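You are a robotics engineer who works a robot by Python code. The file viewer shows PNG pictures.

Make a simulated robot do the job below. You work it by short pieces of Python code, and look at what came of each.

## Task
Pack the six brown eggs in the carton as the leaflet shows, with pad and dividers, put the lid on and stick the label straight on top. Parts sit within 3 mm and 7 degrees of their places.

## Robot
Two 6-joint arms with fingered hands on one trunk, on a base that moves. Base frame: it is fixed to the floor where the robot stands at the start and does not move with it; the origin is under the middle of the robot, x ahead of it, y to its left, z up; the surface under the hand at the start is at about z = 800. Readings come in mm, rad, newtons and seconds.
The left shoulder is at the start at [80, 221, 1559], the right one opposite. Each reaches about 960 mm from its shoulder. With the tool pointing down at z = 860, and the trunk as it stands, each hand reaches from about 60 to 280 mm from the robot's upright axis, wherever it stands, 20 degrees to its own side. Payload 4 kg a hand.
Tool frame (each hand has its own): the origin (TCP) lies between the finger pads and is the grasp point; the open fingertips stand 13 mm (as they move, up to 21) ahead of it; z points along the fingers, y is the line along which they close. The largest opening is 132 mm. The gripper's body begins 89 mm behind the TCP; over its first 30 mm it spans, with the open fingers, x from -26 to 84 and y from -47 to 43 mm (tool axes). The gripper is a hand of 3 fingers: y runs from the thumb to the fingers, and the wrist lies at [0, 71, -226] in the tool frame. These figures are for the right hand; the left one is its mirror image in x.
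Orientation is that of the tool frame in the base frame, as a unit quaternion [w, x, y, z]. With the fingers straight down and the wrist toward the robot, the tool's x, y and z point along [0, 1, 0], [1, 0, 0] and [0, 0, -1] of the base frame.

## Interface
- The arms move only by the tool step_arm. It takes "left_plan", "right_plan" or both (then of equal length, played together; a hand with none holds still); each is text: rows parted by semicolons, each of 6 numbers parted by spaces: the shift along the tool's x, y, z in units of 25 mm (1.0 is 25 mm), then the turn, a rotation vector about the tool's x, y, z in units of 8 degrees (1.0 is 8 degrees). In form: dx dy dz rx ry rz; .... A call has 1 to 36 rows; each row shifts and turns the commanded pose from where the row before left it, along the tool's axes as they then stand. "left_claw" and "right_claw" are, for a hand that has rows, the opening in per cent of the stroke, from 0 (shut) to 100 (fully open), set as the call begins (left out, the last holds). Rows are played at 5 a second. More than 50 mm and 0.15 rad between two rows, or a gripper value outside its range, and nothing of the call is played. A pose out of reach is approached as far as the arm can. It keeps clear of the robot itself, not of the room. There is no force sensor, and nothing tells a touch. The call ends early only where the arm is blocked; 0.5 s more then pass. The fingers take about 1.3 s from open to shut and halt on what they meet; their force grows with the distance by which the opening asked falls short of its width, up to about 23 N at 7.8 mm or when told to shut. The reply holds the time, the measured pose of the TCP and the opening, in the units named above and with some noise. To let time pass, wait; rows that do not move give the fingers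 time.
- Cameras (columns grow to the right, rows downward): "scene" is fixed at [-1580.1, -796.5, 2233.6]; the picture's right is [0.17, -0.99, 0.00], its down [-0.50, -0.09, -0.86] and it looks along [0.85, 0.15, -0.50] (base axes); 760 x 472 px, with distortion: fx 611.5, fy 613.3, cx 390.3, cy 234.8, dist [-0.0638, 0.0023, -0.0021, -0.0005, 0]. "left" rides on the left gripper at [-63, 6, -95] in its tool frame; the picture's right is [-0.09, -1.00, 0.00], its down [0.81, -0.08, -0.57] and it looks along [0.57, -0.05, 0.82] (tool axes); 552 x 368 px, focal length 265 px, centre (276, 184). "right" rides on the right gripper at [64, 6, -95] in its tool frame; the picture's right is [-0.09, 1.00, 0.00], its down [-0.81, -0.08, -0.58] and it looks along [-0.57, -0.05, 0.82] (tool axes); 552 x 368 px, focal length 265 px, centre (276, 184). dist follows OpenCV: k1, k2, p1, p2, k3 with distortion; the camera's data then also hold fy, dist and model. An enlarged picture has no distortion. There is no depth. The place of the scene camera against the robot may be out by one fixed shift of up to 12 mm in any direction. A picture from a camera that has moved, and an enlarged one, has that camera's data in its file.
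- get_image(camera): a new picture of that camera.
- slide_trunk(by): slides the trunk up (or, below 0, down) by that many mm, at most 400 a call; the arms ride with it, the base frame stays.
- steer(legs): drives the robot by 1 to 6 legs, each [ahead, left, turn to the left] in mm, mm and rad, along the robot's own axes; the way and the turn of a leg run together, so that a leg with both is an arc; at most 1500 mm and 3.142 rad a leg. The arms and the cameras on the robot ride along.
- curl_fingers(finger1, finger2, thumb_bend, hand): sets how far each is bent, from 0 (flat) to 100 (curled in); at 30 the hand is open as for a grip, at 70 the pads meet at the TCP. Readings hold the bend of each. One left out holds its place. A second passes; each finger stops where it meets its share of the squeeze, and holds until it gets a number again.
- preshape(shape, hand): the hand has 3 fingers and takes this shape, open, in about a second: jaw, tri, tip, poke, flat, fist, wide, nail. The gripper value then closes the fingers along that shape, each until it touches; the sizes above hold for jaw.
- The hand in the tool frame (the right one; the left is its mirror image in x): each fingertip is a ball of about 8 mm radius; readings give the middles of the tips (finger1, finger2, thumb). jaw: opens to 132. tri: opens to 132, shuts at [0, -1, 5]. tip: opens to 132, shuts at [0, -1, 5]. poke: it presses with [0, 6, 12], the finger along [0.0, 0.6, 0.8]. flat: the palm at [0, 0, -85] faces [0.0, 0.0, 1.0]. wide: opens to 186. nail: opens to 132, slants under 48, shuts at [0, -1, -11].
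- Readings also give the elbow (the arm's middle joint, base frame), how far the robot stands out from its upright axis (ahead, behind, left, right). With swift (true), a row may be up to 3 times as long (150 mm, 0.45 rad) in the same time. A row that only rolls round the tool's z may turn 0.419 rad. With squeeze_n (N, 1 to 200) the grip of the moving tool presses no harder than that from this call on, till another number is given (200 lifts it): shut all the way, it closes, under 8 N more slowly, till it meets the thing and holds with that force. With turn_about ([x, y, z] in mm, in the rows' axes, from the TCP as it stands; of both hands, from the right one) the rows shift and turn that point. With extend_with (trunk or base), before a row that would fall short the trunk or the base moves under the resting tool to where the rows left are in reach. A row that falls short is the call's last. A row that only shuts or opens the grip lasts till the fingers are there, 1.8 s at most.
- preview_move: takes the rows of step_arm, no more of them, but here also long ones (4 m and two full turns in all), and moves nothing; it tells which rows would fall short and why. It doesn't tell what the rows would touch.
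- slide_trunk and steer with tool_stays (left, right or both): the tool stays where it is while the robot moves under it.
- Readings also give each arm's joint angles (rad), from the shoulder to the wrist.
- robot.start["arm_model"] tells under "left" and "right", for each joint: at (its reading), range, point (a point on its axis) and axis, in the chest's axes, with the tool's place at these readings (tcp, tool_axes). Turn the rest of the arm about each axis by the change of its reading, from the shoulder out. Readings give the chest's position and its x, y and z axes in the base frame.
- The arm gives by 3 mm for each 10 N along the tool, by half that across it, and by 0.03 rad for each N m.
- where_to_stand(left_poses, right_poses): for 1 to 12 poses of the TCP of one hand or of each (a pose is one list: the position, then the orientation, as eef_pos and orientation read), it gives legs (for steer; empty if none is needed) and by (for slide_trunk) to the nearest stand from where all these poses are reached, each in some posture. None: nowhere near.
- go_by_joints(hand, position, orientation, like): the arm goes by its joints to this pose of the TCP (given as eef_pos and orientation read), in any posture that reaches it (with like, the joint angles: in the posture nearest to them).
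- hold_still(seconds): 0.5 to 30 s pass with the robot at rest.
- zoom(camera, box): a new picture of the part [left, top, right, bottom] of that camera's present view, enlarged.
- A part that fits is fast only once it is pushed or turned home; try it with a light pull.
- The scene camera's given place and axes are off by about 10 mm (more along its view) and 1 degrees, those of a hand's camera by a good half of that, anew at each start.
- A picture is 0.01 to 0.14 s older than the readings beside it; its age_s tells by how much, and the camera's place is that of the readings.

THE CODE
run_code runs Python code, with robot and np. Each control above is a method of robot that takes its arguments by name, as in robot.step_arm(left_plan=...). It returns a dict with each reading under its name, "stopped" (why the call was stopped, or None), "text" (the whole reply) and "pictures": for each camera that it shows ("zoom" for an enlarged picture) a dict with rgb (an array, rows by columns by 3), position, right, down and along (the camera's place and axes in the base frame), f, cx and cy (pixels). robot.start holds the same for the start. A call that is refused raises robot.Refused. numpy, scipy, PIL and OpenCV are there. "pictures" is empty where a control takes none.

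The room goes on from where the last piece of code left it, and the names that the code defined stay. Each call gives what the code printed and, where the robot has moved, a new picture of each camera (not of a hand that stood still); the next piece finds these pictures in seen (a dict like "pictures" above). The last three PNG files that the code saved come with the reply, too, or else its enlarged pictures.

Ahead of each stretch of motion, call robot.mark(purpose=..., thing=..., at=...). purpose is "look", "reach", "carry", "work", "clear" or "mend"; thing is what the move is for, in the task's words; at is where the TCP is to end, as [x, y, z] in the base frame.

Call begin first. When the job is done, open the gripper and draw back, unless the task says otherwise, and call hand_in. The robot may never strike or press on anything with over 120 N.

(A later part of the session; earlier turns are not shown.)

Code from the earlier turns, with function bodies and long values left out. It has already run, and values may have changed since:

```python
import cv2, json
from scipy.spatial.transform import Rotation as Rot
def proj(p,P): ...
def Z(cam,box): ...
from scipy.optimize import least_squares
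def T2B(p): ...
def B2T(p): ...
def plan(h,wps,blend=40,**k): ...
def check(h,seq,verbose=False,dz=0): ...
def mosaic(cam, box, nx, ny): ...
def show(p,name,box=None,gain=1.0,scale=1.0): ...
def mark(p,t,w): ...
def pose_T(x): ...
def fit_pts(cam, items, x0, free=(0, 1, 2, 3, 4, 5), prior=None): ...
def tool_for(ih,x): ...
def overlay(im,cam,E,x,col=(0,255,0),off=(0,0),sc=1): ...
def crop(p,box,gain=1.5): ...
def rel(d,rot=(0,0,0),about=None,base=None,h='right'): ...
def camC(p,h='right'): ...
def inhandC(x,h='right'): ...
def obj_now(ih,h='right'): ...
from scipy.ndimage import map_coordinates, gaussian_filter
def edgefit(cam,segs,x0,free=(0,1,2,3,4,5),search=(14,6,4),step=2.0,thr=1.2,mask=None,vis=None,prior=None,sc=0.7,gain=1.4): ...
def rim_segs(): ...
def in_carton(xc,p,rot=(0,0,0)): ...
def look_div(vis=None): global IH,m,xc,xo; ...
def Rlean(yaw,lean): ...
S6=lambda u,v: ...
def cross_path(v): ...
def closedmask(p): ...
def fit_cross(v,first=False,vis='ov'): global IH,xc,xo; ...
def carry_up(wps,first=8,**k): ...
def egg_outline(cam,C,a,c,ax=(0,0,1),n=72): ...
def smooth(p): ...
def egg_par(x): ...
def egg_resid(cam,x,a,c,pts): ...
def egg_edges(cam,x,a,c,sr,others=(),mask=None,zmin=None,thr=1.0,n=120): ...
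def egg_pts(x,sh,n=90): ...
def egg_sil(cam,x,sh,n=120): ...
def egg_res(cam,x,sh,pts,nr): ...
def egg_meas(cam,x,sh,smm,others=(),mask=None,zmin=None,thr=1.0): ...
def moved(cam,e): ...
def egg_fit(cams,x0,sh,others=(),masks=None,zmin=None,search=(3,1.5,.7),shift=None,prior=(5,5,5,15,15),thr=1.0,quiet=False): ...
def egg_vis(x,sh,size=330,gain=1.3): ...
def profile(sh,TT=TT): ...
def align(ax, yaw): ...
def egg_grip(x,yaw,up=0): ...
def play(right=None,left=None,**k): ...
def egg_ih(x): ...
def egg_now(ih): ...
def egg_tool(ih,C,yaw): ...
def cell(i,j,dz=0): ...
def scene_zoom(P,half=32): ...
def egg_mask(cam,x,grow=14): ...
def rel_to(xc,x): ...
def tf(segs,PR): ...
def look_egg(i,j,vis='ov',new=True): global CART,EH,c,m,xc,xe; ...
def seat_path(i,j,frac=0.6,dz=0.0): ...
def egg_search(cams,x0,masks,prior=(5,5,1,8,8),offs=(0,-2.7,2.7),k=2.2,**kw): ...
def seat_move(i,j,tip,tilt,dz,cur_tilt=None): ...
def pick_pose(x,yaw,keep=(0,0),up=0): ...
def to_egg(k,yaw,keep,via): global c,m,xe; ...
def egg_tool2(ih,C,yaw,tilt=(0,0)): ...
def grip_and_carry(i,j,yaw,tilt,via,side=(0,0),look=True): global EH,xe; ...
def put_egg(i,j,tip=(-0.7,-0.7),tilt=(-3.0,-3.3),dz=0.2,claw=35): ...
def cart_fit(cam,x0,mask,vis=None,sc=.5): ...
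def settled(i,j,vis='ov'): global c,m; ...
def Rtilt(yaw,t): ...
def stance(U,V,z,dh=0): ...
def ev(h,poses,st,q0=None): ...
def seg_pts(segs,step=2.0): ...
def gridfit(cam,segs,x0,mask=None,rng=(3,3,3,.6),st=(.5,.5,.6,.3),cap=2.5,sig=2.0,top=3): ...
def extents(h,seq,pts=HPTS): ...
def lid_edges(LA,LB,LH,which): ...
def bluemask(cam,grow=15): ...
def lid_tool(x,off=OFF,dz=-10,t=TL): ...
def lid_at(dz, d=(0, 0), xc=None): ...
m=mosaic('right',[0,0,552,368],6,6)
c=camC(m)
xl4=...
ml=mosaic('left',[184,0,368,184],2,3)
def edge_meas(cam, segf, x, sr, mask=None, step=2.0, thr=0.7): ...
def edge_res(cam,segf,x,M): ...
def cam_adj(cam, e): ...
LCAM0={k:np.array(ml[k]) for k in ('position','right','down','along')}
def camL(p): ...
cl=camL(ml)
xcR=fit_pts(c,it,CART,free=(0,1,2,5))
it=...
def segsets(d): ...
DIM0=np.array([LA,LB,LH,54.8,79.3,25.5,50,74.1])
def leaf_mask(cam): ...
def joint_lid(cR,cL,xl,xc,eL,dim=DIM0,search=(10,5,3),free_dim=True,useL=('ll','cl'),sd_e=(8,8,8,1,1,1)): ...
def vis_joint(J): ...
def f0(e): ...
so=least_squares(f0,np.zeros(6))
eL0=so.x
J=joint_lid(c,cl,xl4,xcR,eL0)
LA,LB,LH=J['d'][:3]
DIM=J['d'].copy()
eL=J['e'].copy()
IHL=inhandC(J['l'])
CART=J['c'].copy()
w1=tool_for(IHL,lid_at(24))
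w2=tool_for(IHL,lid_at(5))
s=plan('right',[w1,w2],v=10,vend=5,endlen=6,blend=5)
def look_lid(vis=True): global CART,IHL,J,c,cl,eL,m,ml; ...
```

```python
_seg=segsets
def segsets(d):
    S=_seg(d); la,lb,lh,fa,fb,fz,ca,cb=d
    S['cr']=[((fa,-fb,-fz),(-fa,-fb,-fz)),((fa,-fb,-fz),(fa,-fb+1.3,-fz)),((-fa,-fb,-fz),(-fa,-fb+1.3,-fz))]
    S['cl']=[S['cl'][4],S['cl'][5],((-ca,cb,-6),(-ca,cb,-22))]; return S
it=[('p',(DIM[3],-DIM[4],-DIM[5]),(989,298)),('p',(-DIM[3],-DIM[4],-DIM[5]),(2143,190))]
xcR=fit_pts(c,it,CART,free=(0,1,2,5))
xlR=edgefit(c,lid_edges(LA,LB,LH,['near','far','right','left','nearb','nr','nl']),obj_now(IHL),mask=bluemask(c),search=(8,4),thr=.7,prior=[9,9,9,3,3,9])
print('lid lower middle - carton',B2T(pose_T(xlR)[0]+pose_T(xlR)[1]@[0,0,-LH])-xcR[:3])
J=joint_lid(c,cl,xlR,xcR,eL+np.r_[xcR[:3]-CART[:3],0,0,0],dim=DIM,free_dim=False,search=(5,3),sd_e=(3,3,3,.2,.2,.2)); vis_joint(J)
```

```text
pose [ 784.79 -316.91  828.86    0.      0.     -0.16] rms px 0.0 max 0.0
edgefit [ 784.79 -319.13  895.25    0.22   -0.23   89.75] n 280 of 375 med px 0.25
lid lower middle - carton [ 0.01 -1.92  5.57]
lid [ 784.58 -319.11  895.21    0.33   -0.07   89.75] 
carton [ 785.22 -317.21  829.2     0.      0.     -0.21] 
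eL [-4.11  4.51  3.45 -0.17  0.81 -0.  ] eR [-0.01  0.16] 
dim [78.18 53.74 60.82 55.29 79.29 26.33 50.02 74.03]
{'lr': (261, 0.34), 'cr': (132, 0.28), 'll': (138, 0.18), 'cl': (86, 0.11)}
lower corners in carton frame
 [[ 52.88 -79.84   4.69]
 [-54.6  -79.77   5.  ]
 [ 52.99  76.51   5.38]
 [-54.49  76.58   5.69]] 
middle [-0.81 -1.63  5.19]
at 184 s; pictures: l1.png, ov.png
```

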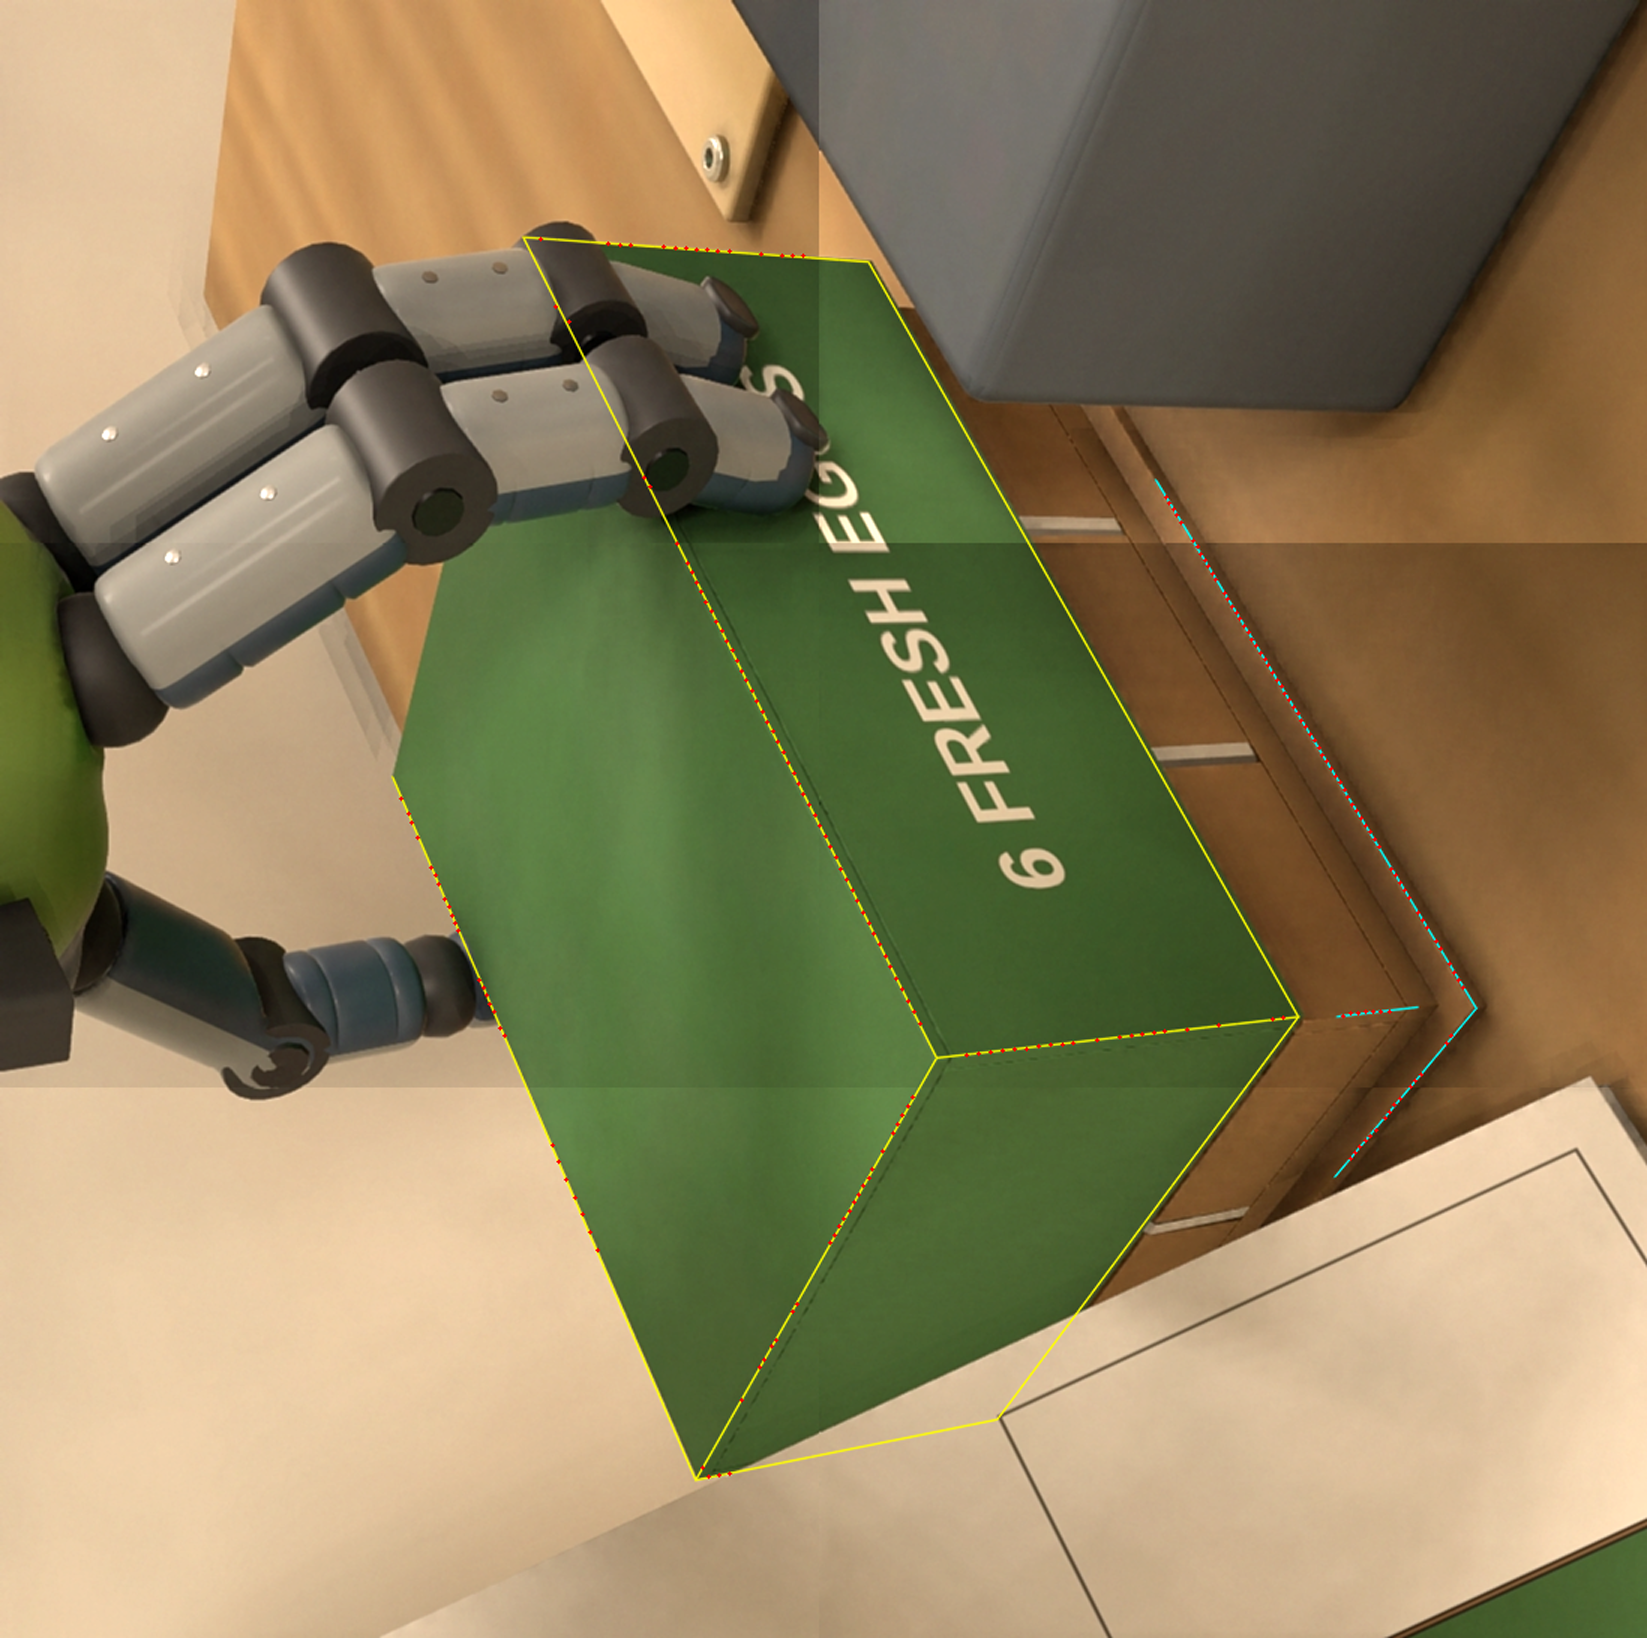

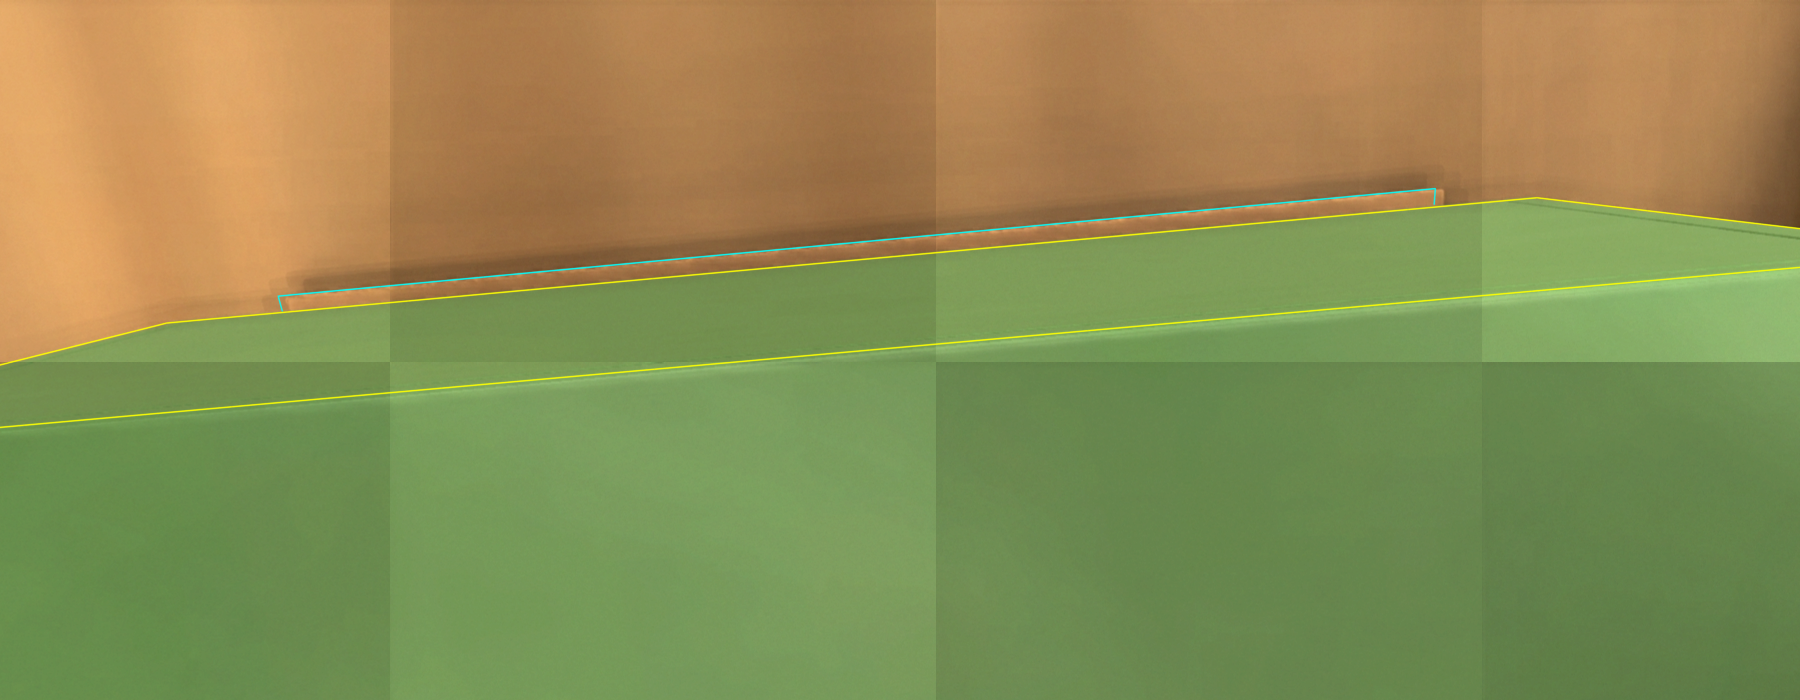

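```python
IHL=inhandC(xlR); CART=xcR.copy()
w=rel([0,1.5,-3.0]); r=play(right=[rel([0,0.9,-1.5]),w])
def look_lid2(guess=None):
    global m,c,ml,cl,xlR,IHL
    m=mosaic('right',[0,0,552,368],6,6); c=camC(m); ml=mosaic('left',[184,0,368,184],2,3); cl=camL(ml)
    xlR=edgefit(c,lid_edges(LA,LB,LH,['near','far','right','left','nearb','nr','nl']),obj_now(IHL),mask=bluemask(c),search=(16,8,4),thr=.7,prior=[9,9,9,3,3,9])
    print('in-hand change',xlR-obj_now(IHL)); IHL=inhandC(xlR)
    a=crop(m,(800,220,1200,380),2.2); b=crop(m,(1950,120,2350,280),2.2); show(np.vstack([a,b]),'ov',scale=4)
    show(crop(ml,(380,100,1100,1000),1.9),'l1',scale=1.6)
look_lid2()
```

```text
right T [ 784.04 -351.97  881.5 ] err [-0.22  1.33  1.43] rot err deg [-0.3  -0.03 -0.06] w 102.8 q [-0.367, 0.202, 0.0, 1.496, -0.33, -1.072, -2.728]
t 184.7 stopped None chest z 1461.1
edgefit [ 784.83 -317.53  892.32    0.16   -0.13   89.8 ] n 278 of 375 med px 0.35
in-hand change [ 0.04  0.1   0.07 -0.05  0.1   0.05]
at 185 s; pictures: scene, ov.png, l1.png
```

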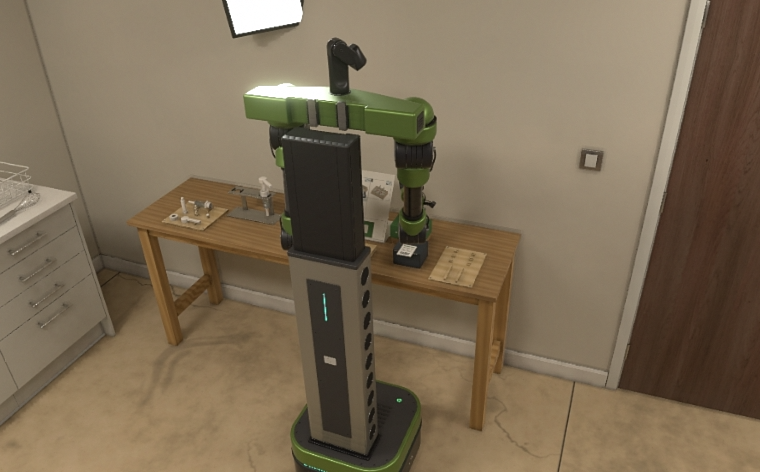

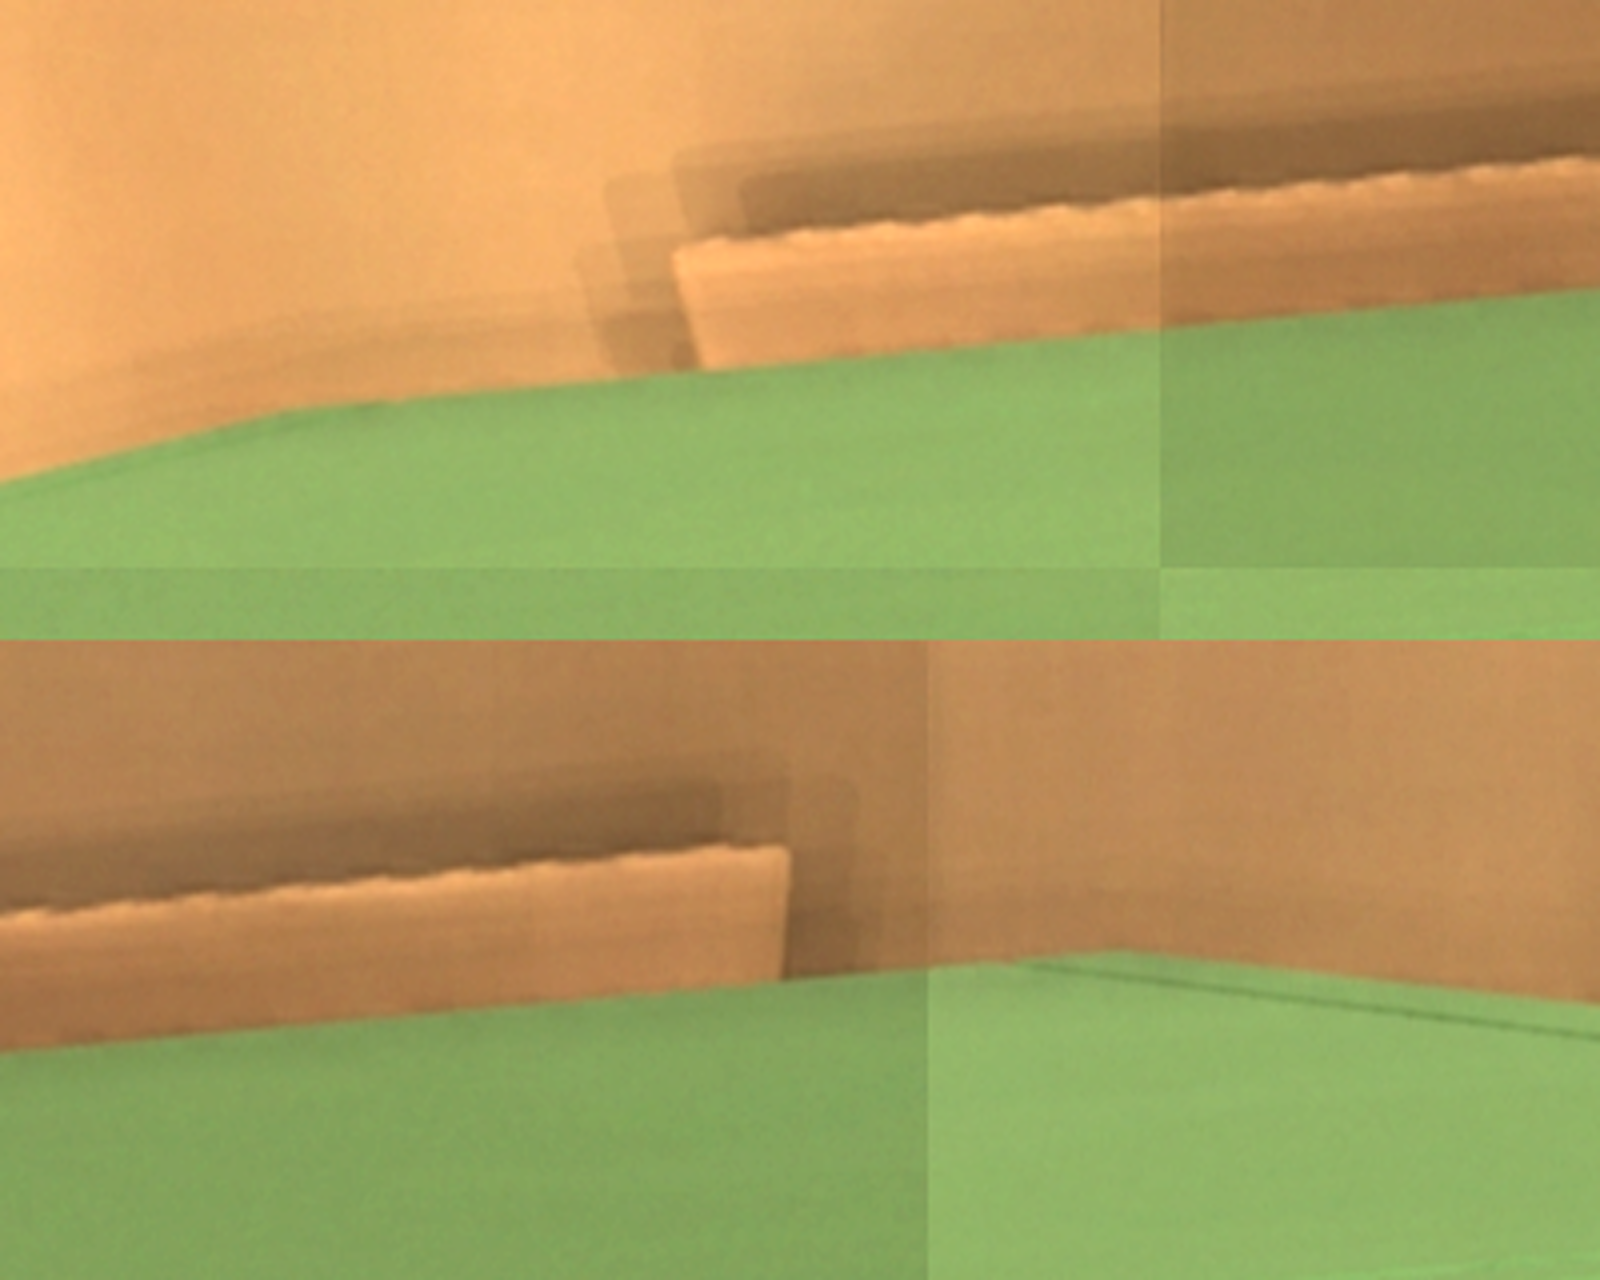

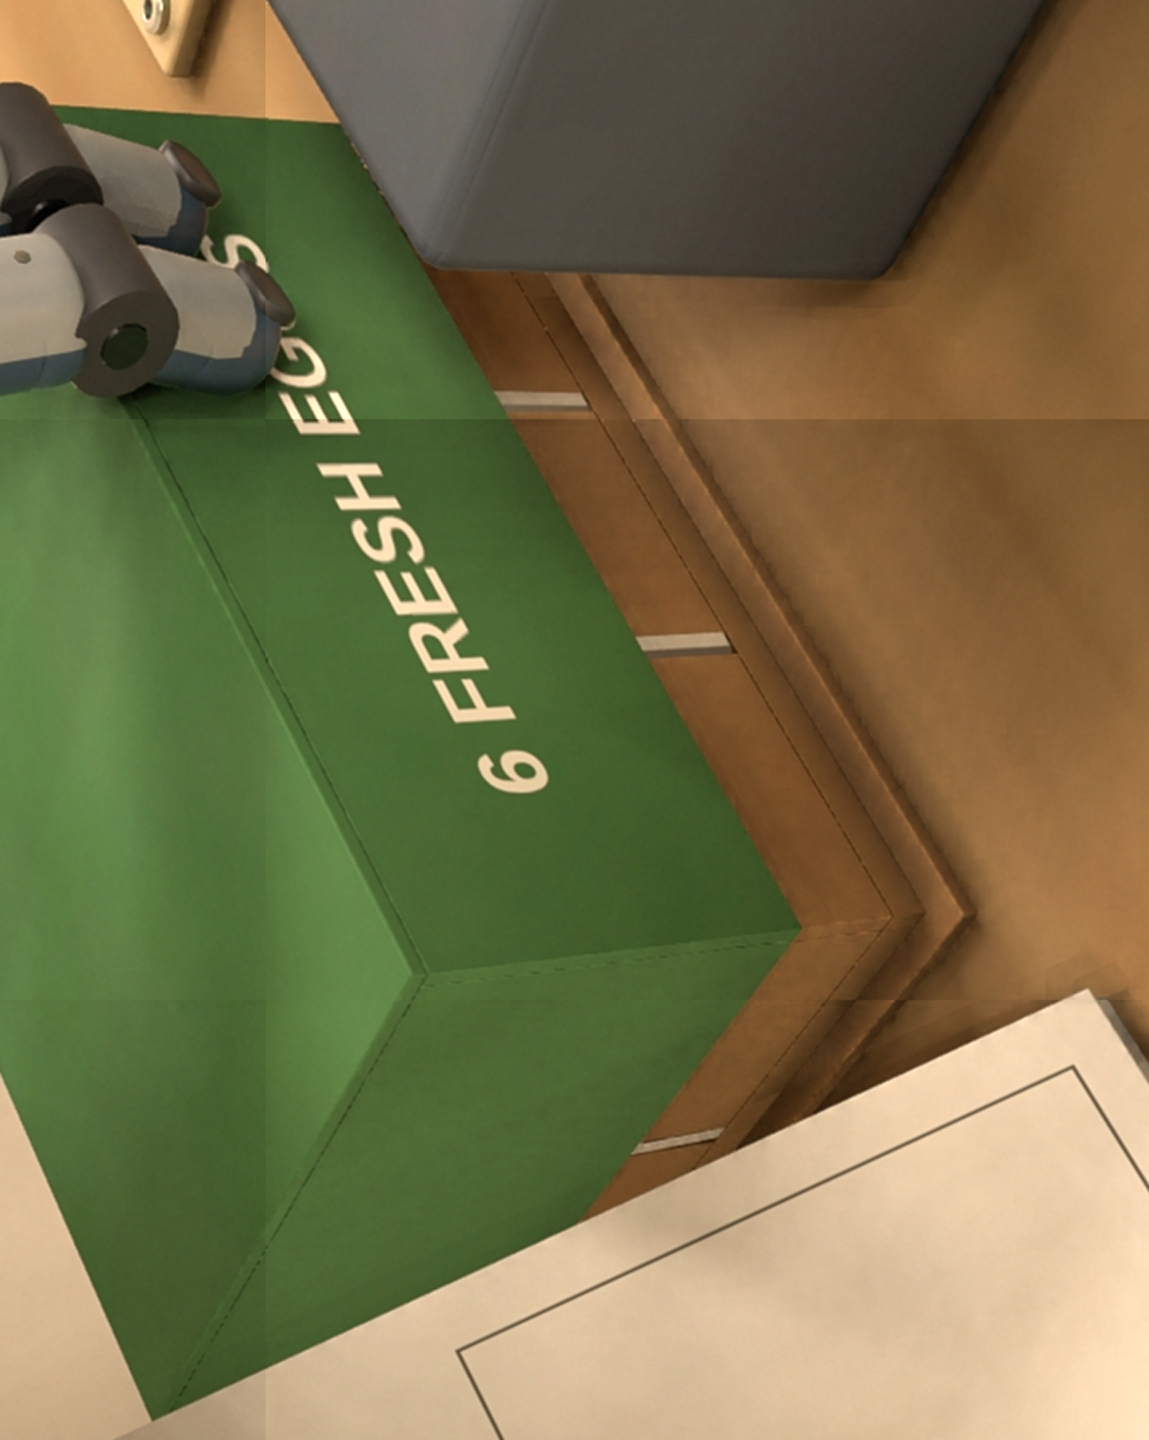

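```python
def rel_flange(pl,pr):
    global CART
    it=[('p',(DIM[3],-DIM[4],-DIM[5]),pl),('p',(-DIM[3],-DIM[4],-DIM[5]),pr)]
    CART=fit_pts(c,it,CART,free=(0,1,2,5))
    Pl,Rl=pose_T(xlR);Pc,Rc=pose_T(CART)
    cs=np.array([Rc.T@(Pl+Rl@np.array([i*LA,j*LB,-LH])-Pc) for i in (-1,1) for j in (-1,1)]); print(cs,'middle',cs.mean(0)); return cs
cs=rel_flange((968,282.5),(2147.7,171.2))
```

```text
pose [ 785.26 -317.04  828.77    0.      0.     -0.15] rms px 0.0 max 0.0
[[ 53.22 -78.52   2.46]
 [-54.26 -78.43   2.5 ]
 [ 53.35  77.84   2.97]
 [-54.13  77.92   3.01]] middle [-0.45 -0.3   2.74]
at 185 s; pictures: none, as the robot has not moved
```

```python
r=play(right=[rel([0.4,0.3,-2]),rel([0.4,0.3,-5.5]),rel([0.4,0.3,-10])])
look_lid2()
```

```text
right T [ 785.45 -350.87  870.2 ] err [0.79 2.13 0.13] rot err deg [-0.3  -0.03 -0.06] w 102.8 q [-0.367, 0.206, 0.0, 1.461, -0.337, -1.042, -2.717]
t 185.6 stopped None chest z 1461.1
edgefit [ 785.22 -317.23  882.28    0.16   -0.13   89.77] n 287 of 375 med px 0.33
in-hand change [-0.01 -0.   -0.04 -0.01 -0.   -0.03]
at 186 s; pictures: scene, right, ov.png, l1.png
```

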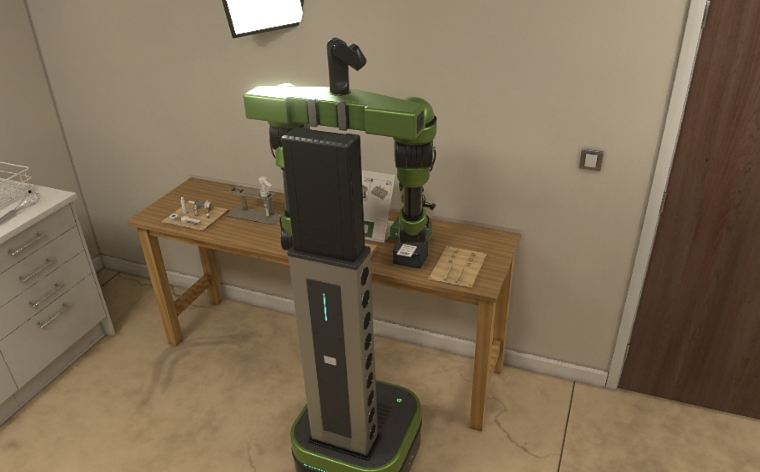

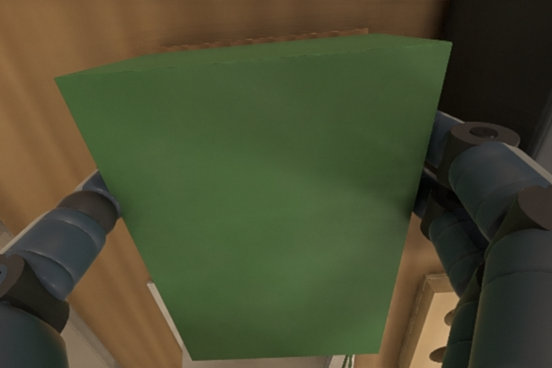

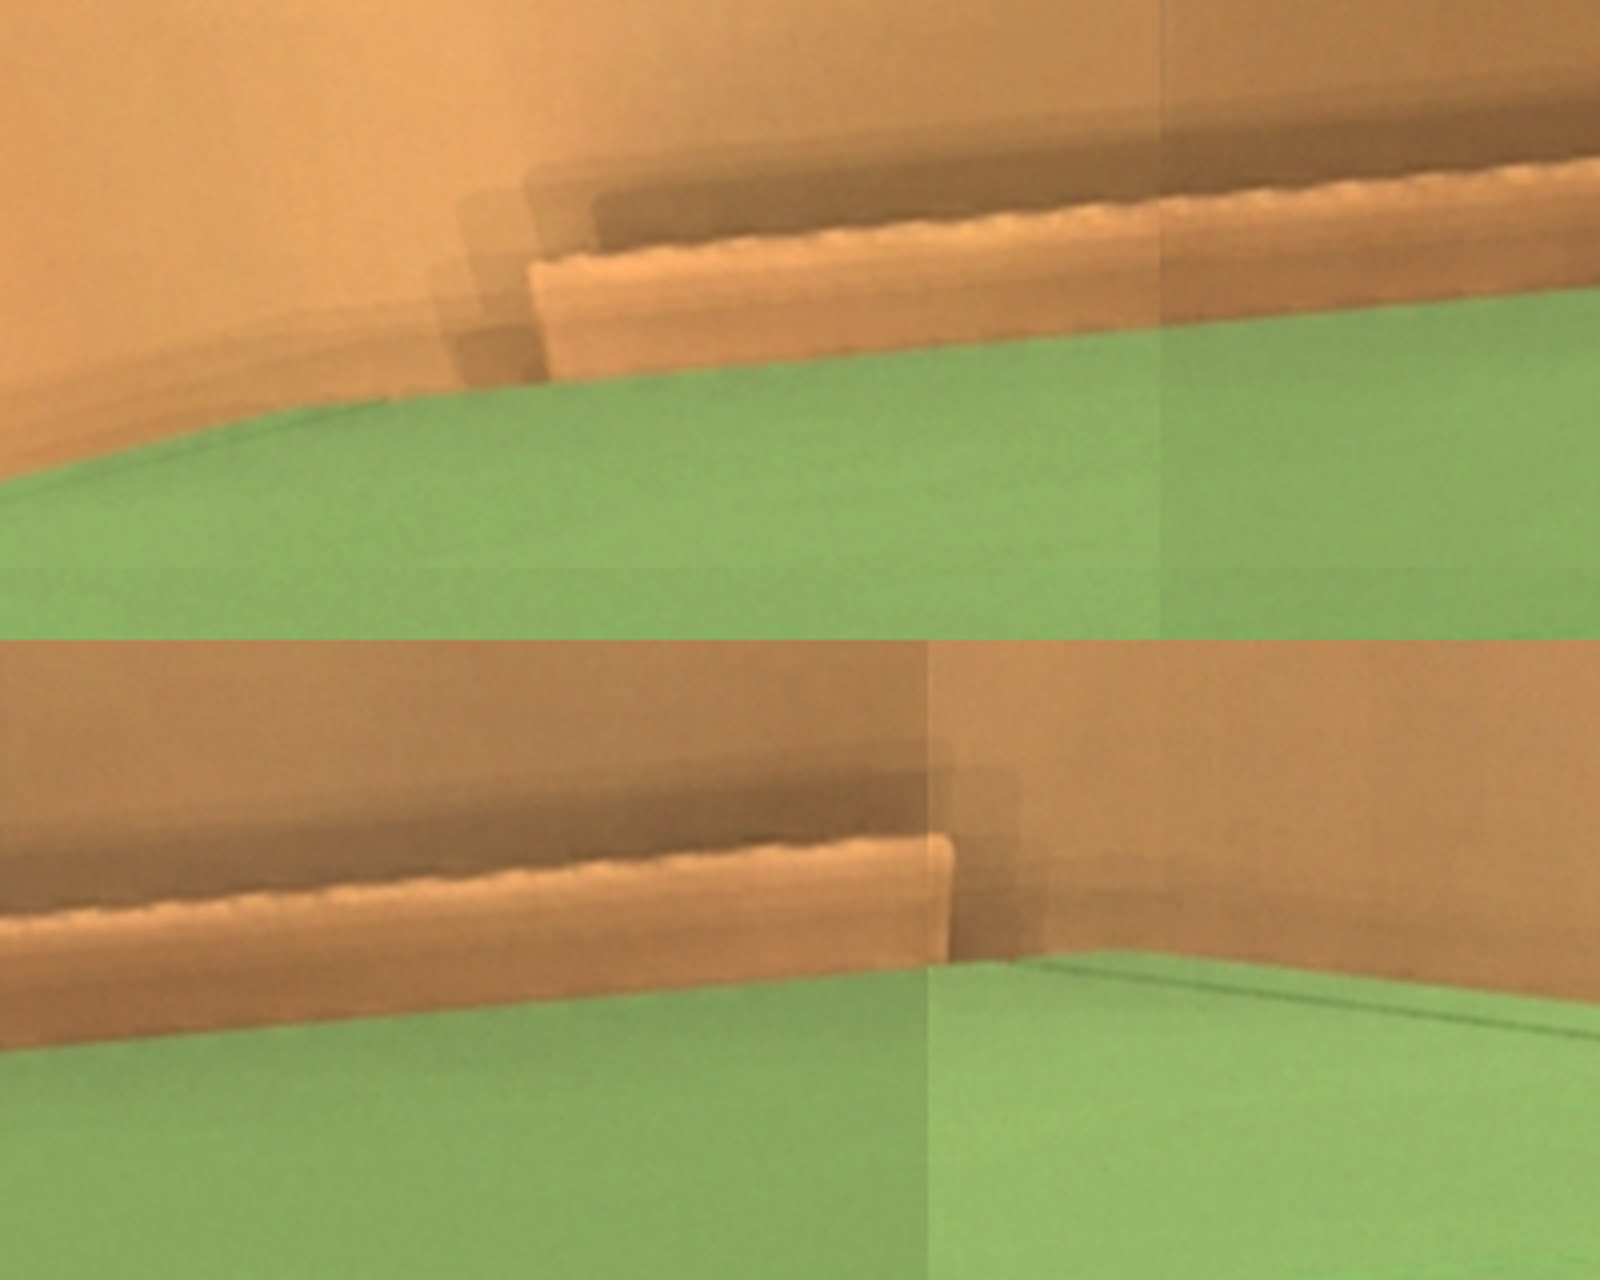

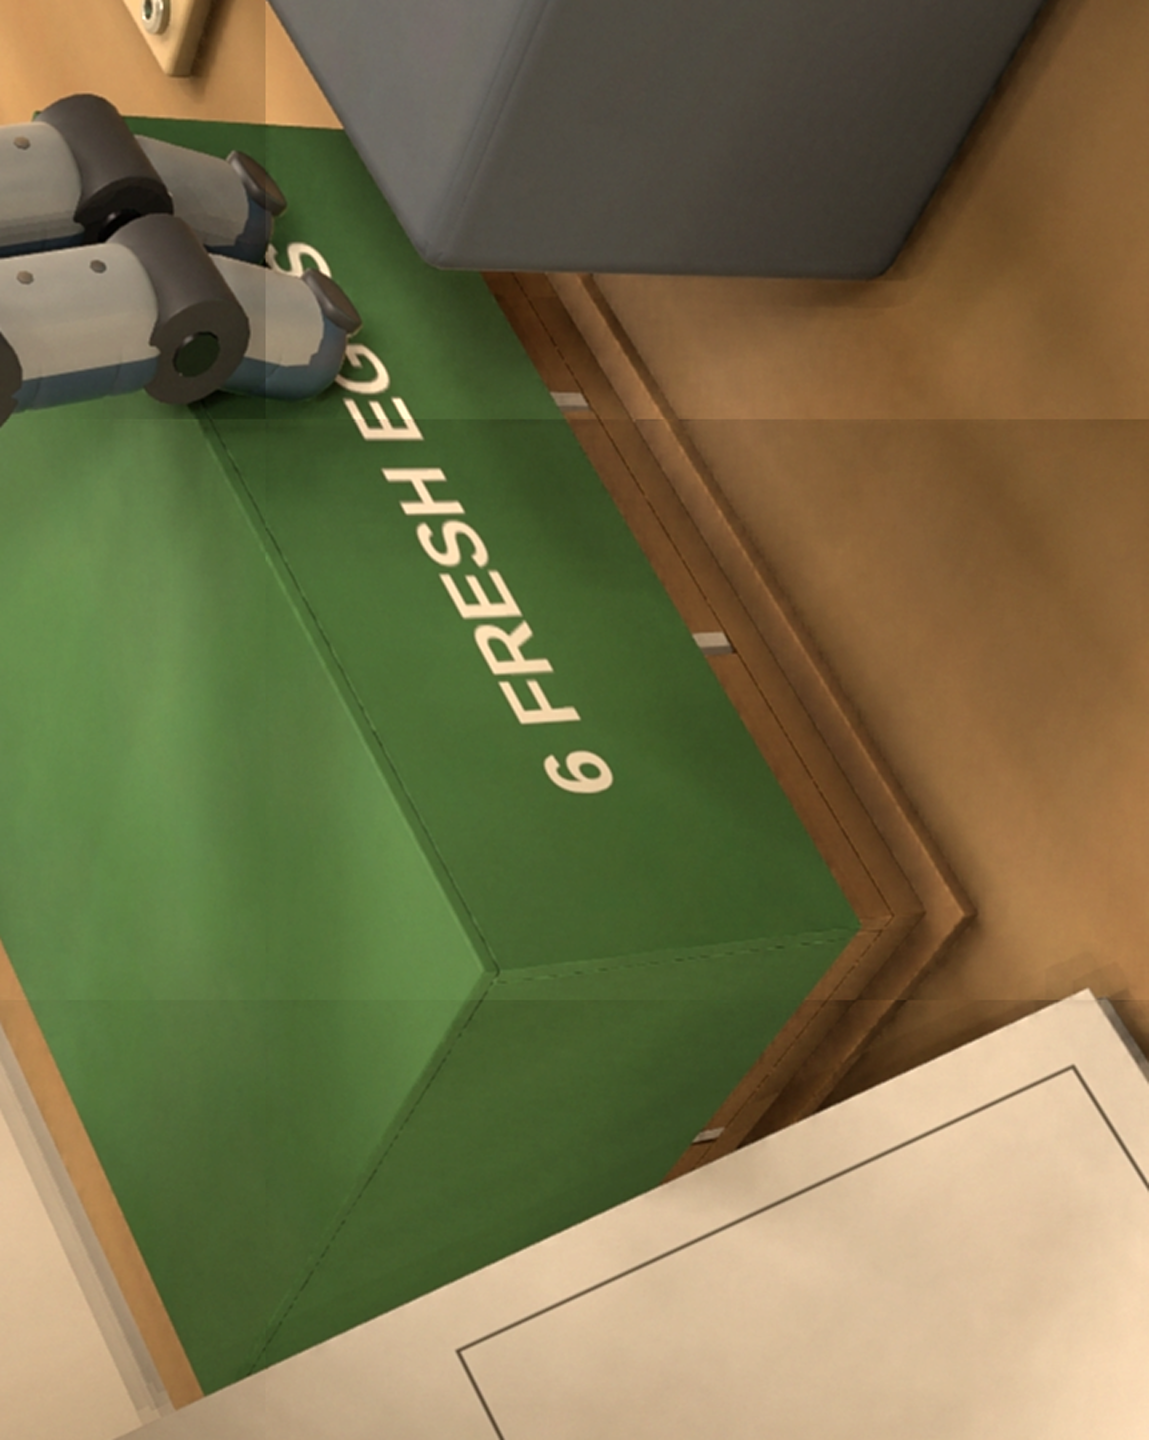

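```python
cs=rel_flange((800+529/4,220+264/4),(1950+954/4,120+(832-640)/4))
d=-DIM[5]-cs[:,2].mean(); print(d); mid=cs.mean(0)
w=rel([-mid[0],-mid[1],d-3.0]); mark('work','lid',w)
s=plan('right',[rel([-mid[0],-mid[1],d*.5]),w],v=7,vend=2.5,endlen=5,blend=2); print(len(s))
r=play(right=s)
look_lid2()
```

```text
pose [ 785.   -317.19  828.93    0.      0.     -0.17] rms px 0.0 max 0.0
[[ 53.87 -78.07  -7.74]
 [-53.61 -77.97  -7.71]
 [ 54.01  78.28  -7.24]
 [-53.47  78.38  -7.21]] middle [ 0.2   0.16 -7.47]
-18.85604161941864
7
right T [ 786.37 -351.4   853.9 ] err [1.91 1.76 5.69] rot err deg [-0.3  -0.03 -0.06] w 102.1 q [-0.365, 0.213, 0.0, 1.398, -0.346, -0.99, -2.698]
t 187.2 stopped None chest z 1461.2
edgefit [ 784.62 -317.5   861.11    0.37    0.07   89.78] n 276 of 375 med px 0.27
in-hand change [-0.4  -0.11  0.69  0.21  0.2   0.01]
at 187 s; pictures: scene, right, ov.png, l1.png
```

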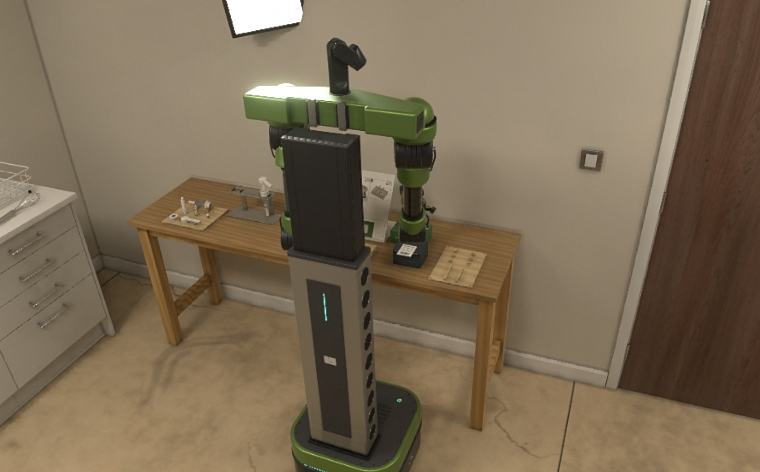

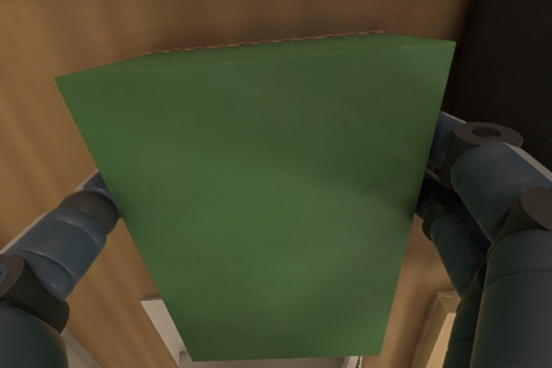

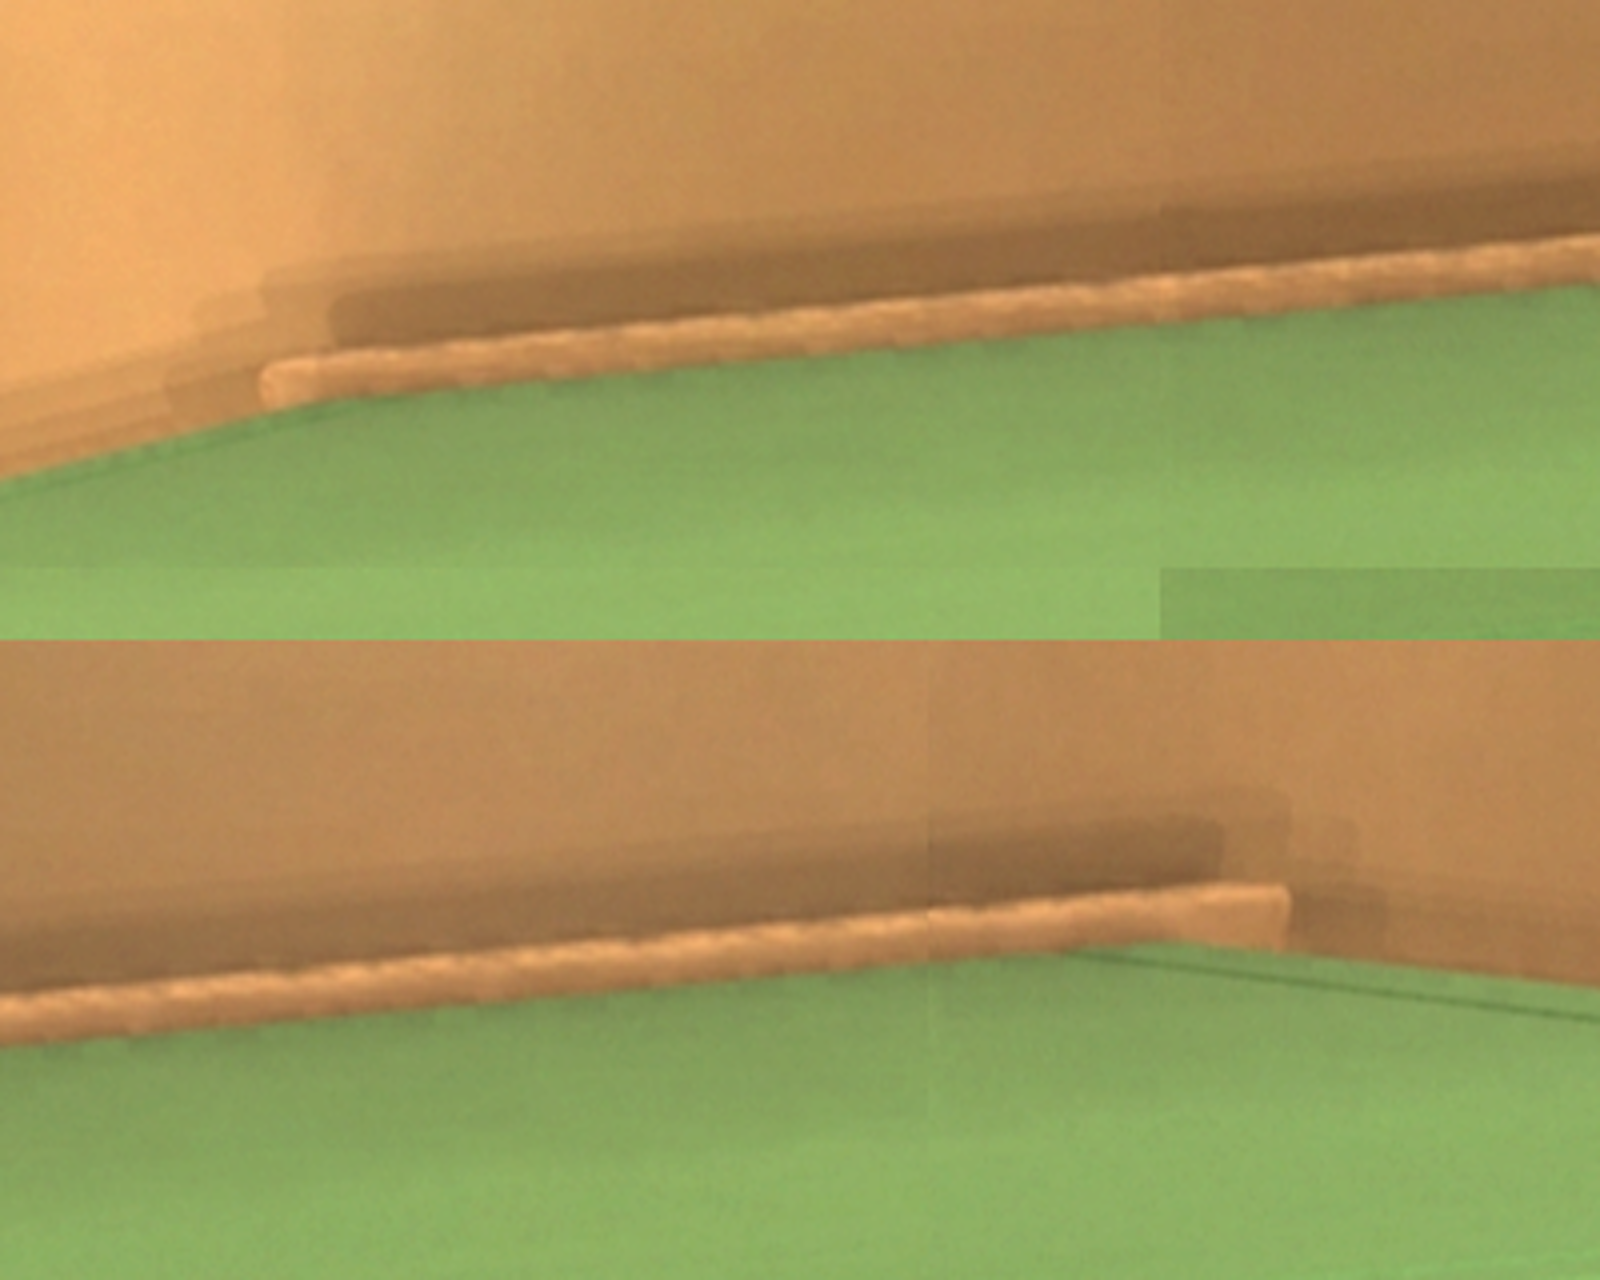

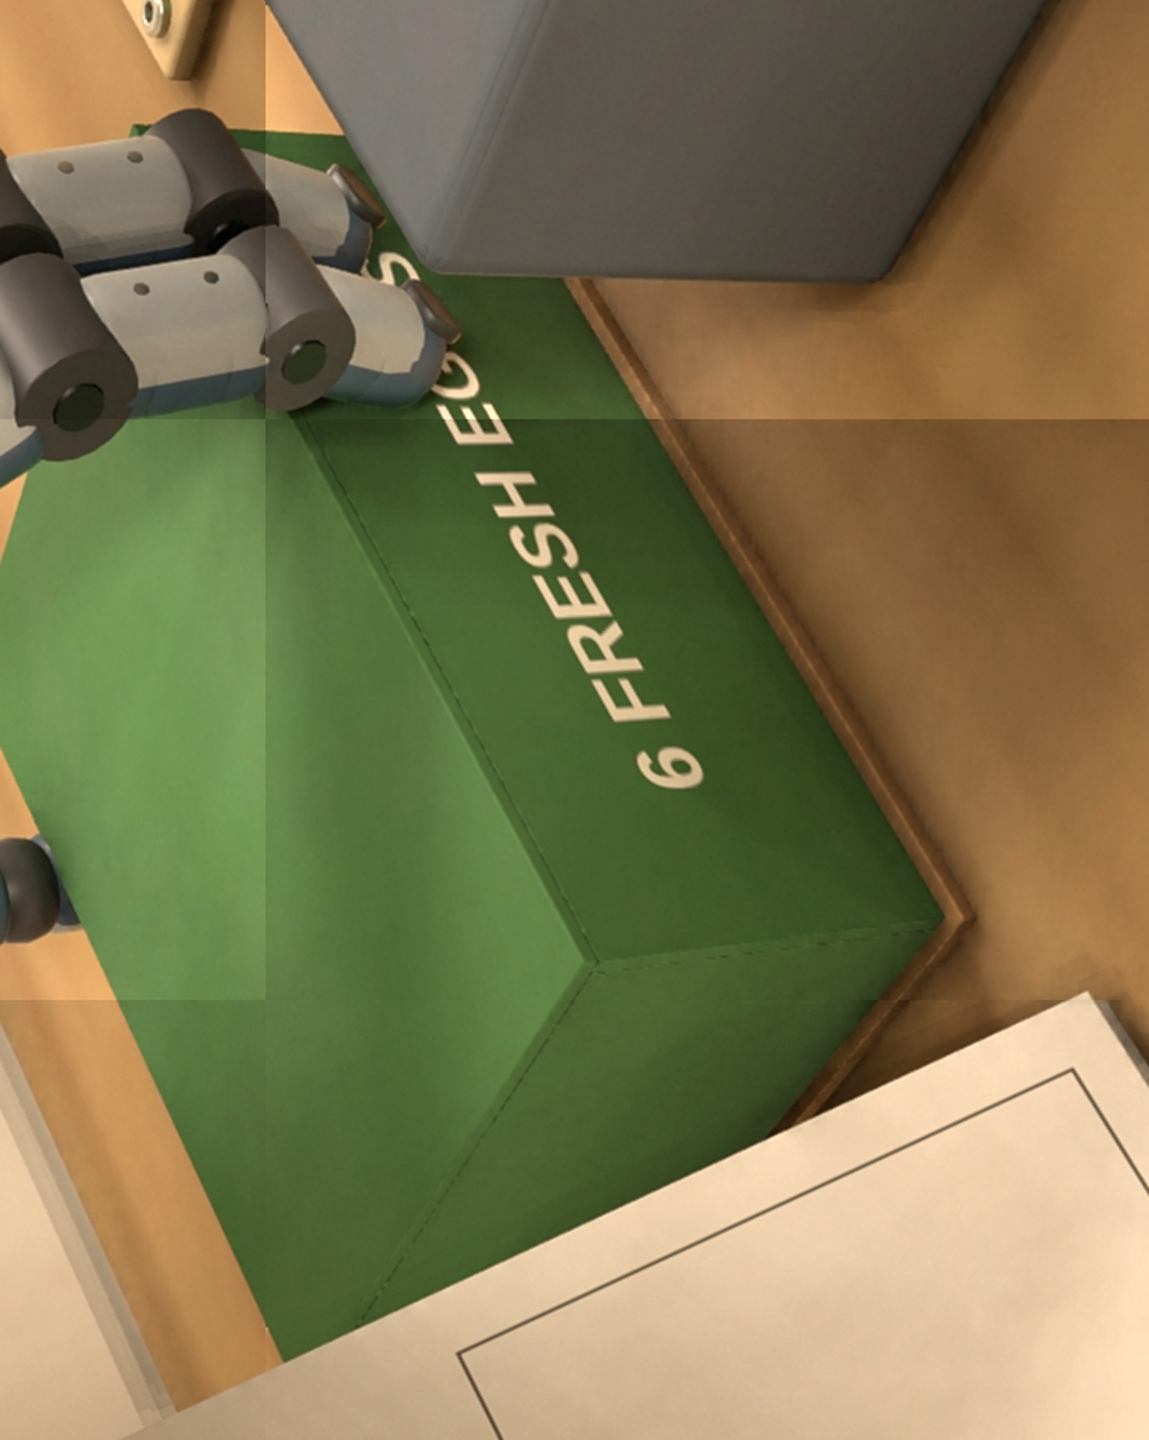

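```python
cs=rel_flange((864.7,311.5),(2272.7,181))
z=Z('left',[300,88,346,134]); a=crop(z,(0,0,2000,2000),2.6); show(a,'l1',scale=3)
zs=Z('scene',[385,205,448,250]); show(crop(zs,(0,0,2000,2000),1.6),'s1',scale=2)
```

```text
pose [ 783.58 -316.83  824.73    0.      0.     -0.21] rms px 0.0 max 0.0
[[ 54.47 -78.65 -24.95]
 [-53.01 -78.63 -24.43]
 [ 54.5   77.7  -24.44]
 [-52.97  77.72 -23.92]] middle [  0.75  -0.46 -24.44]
at 187 s; pictures: l1.png, s1.png
```

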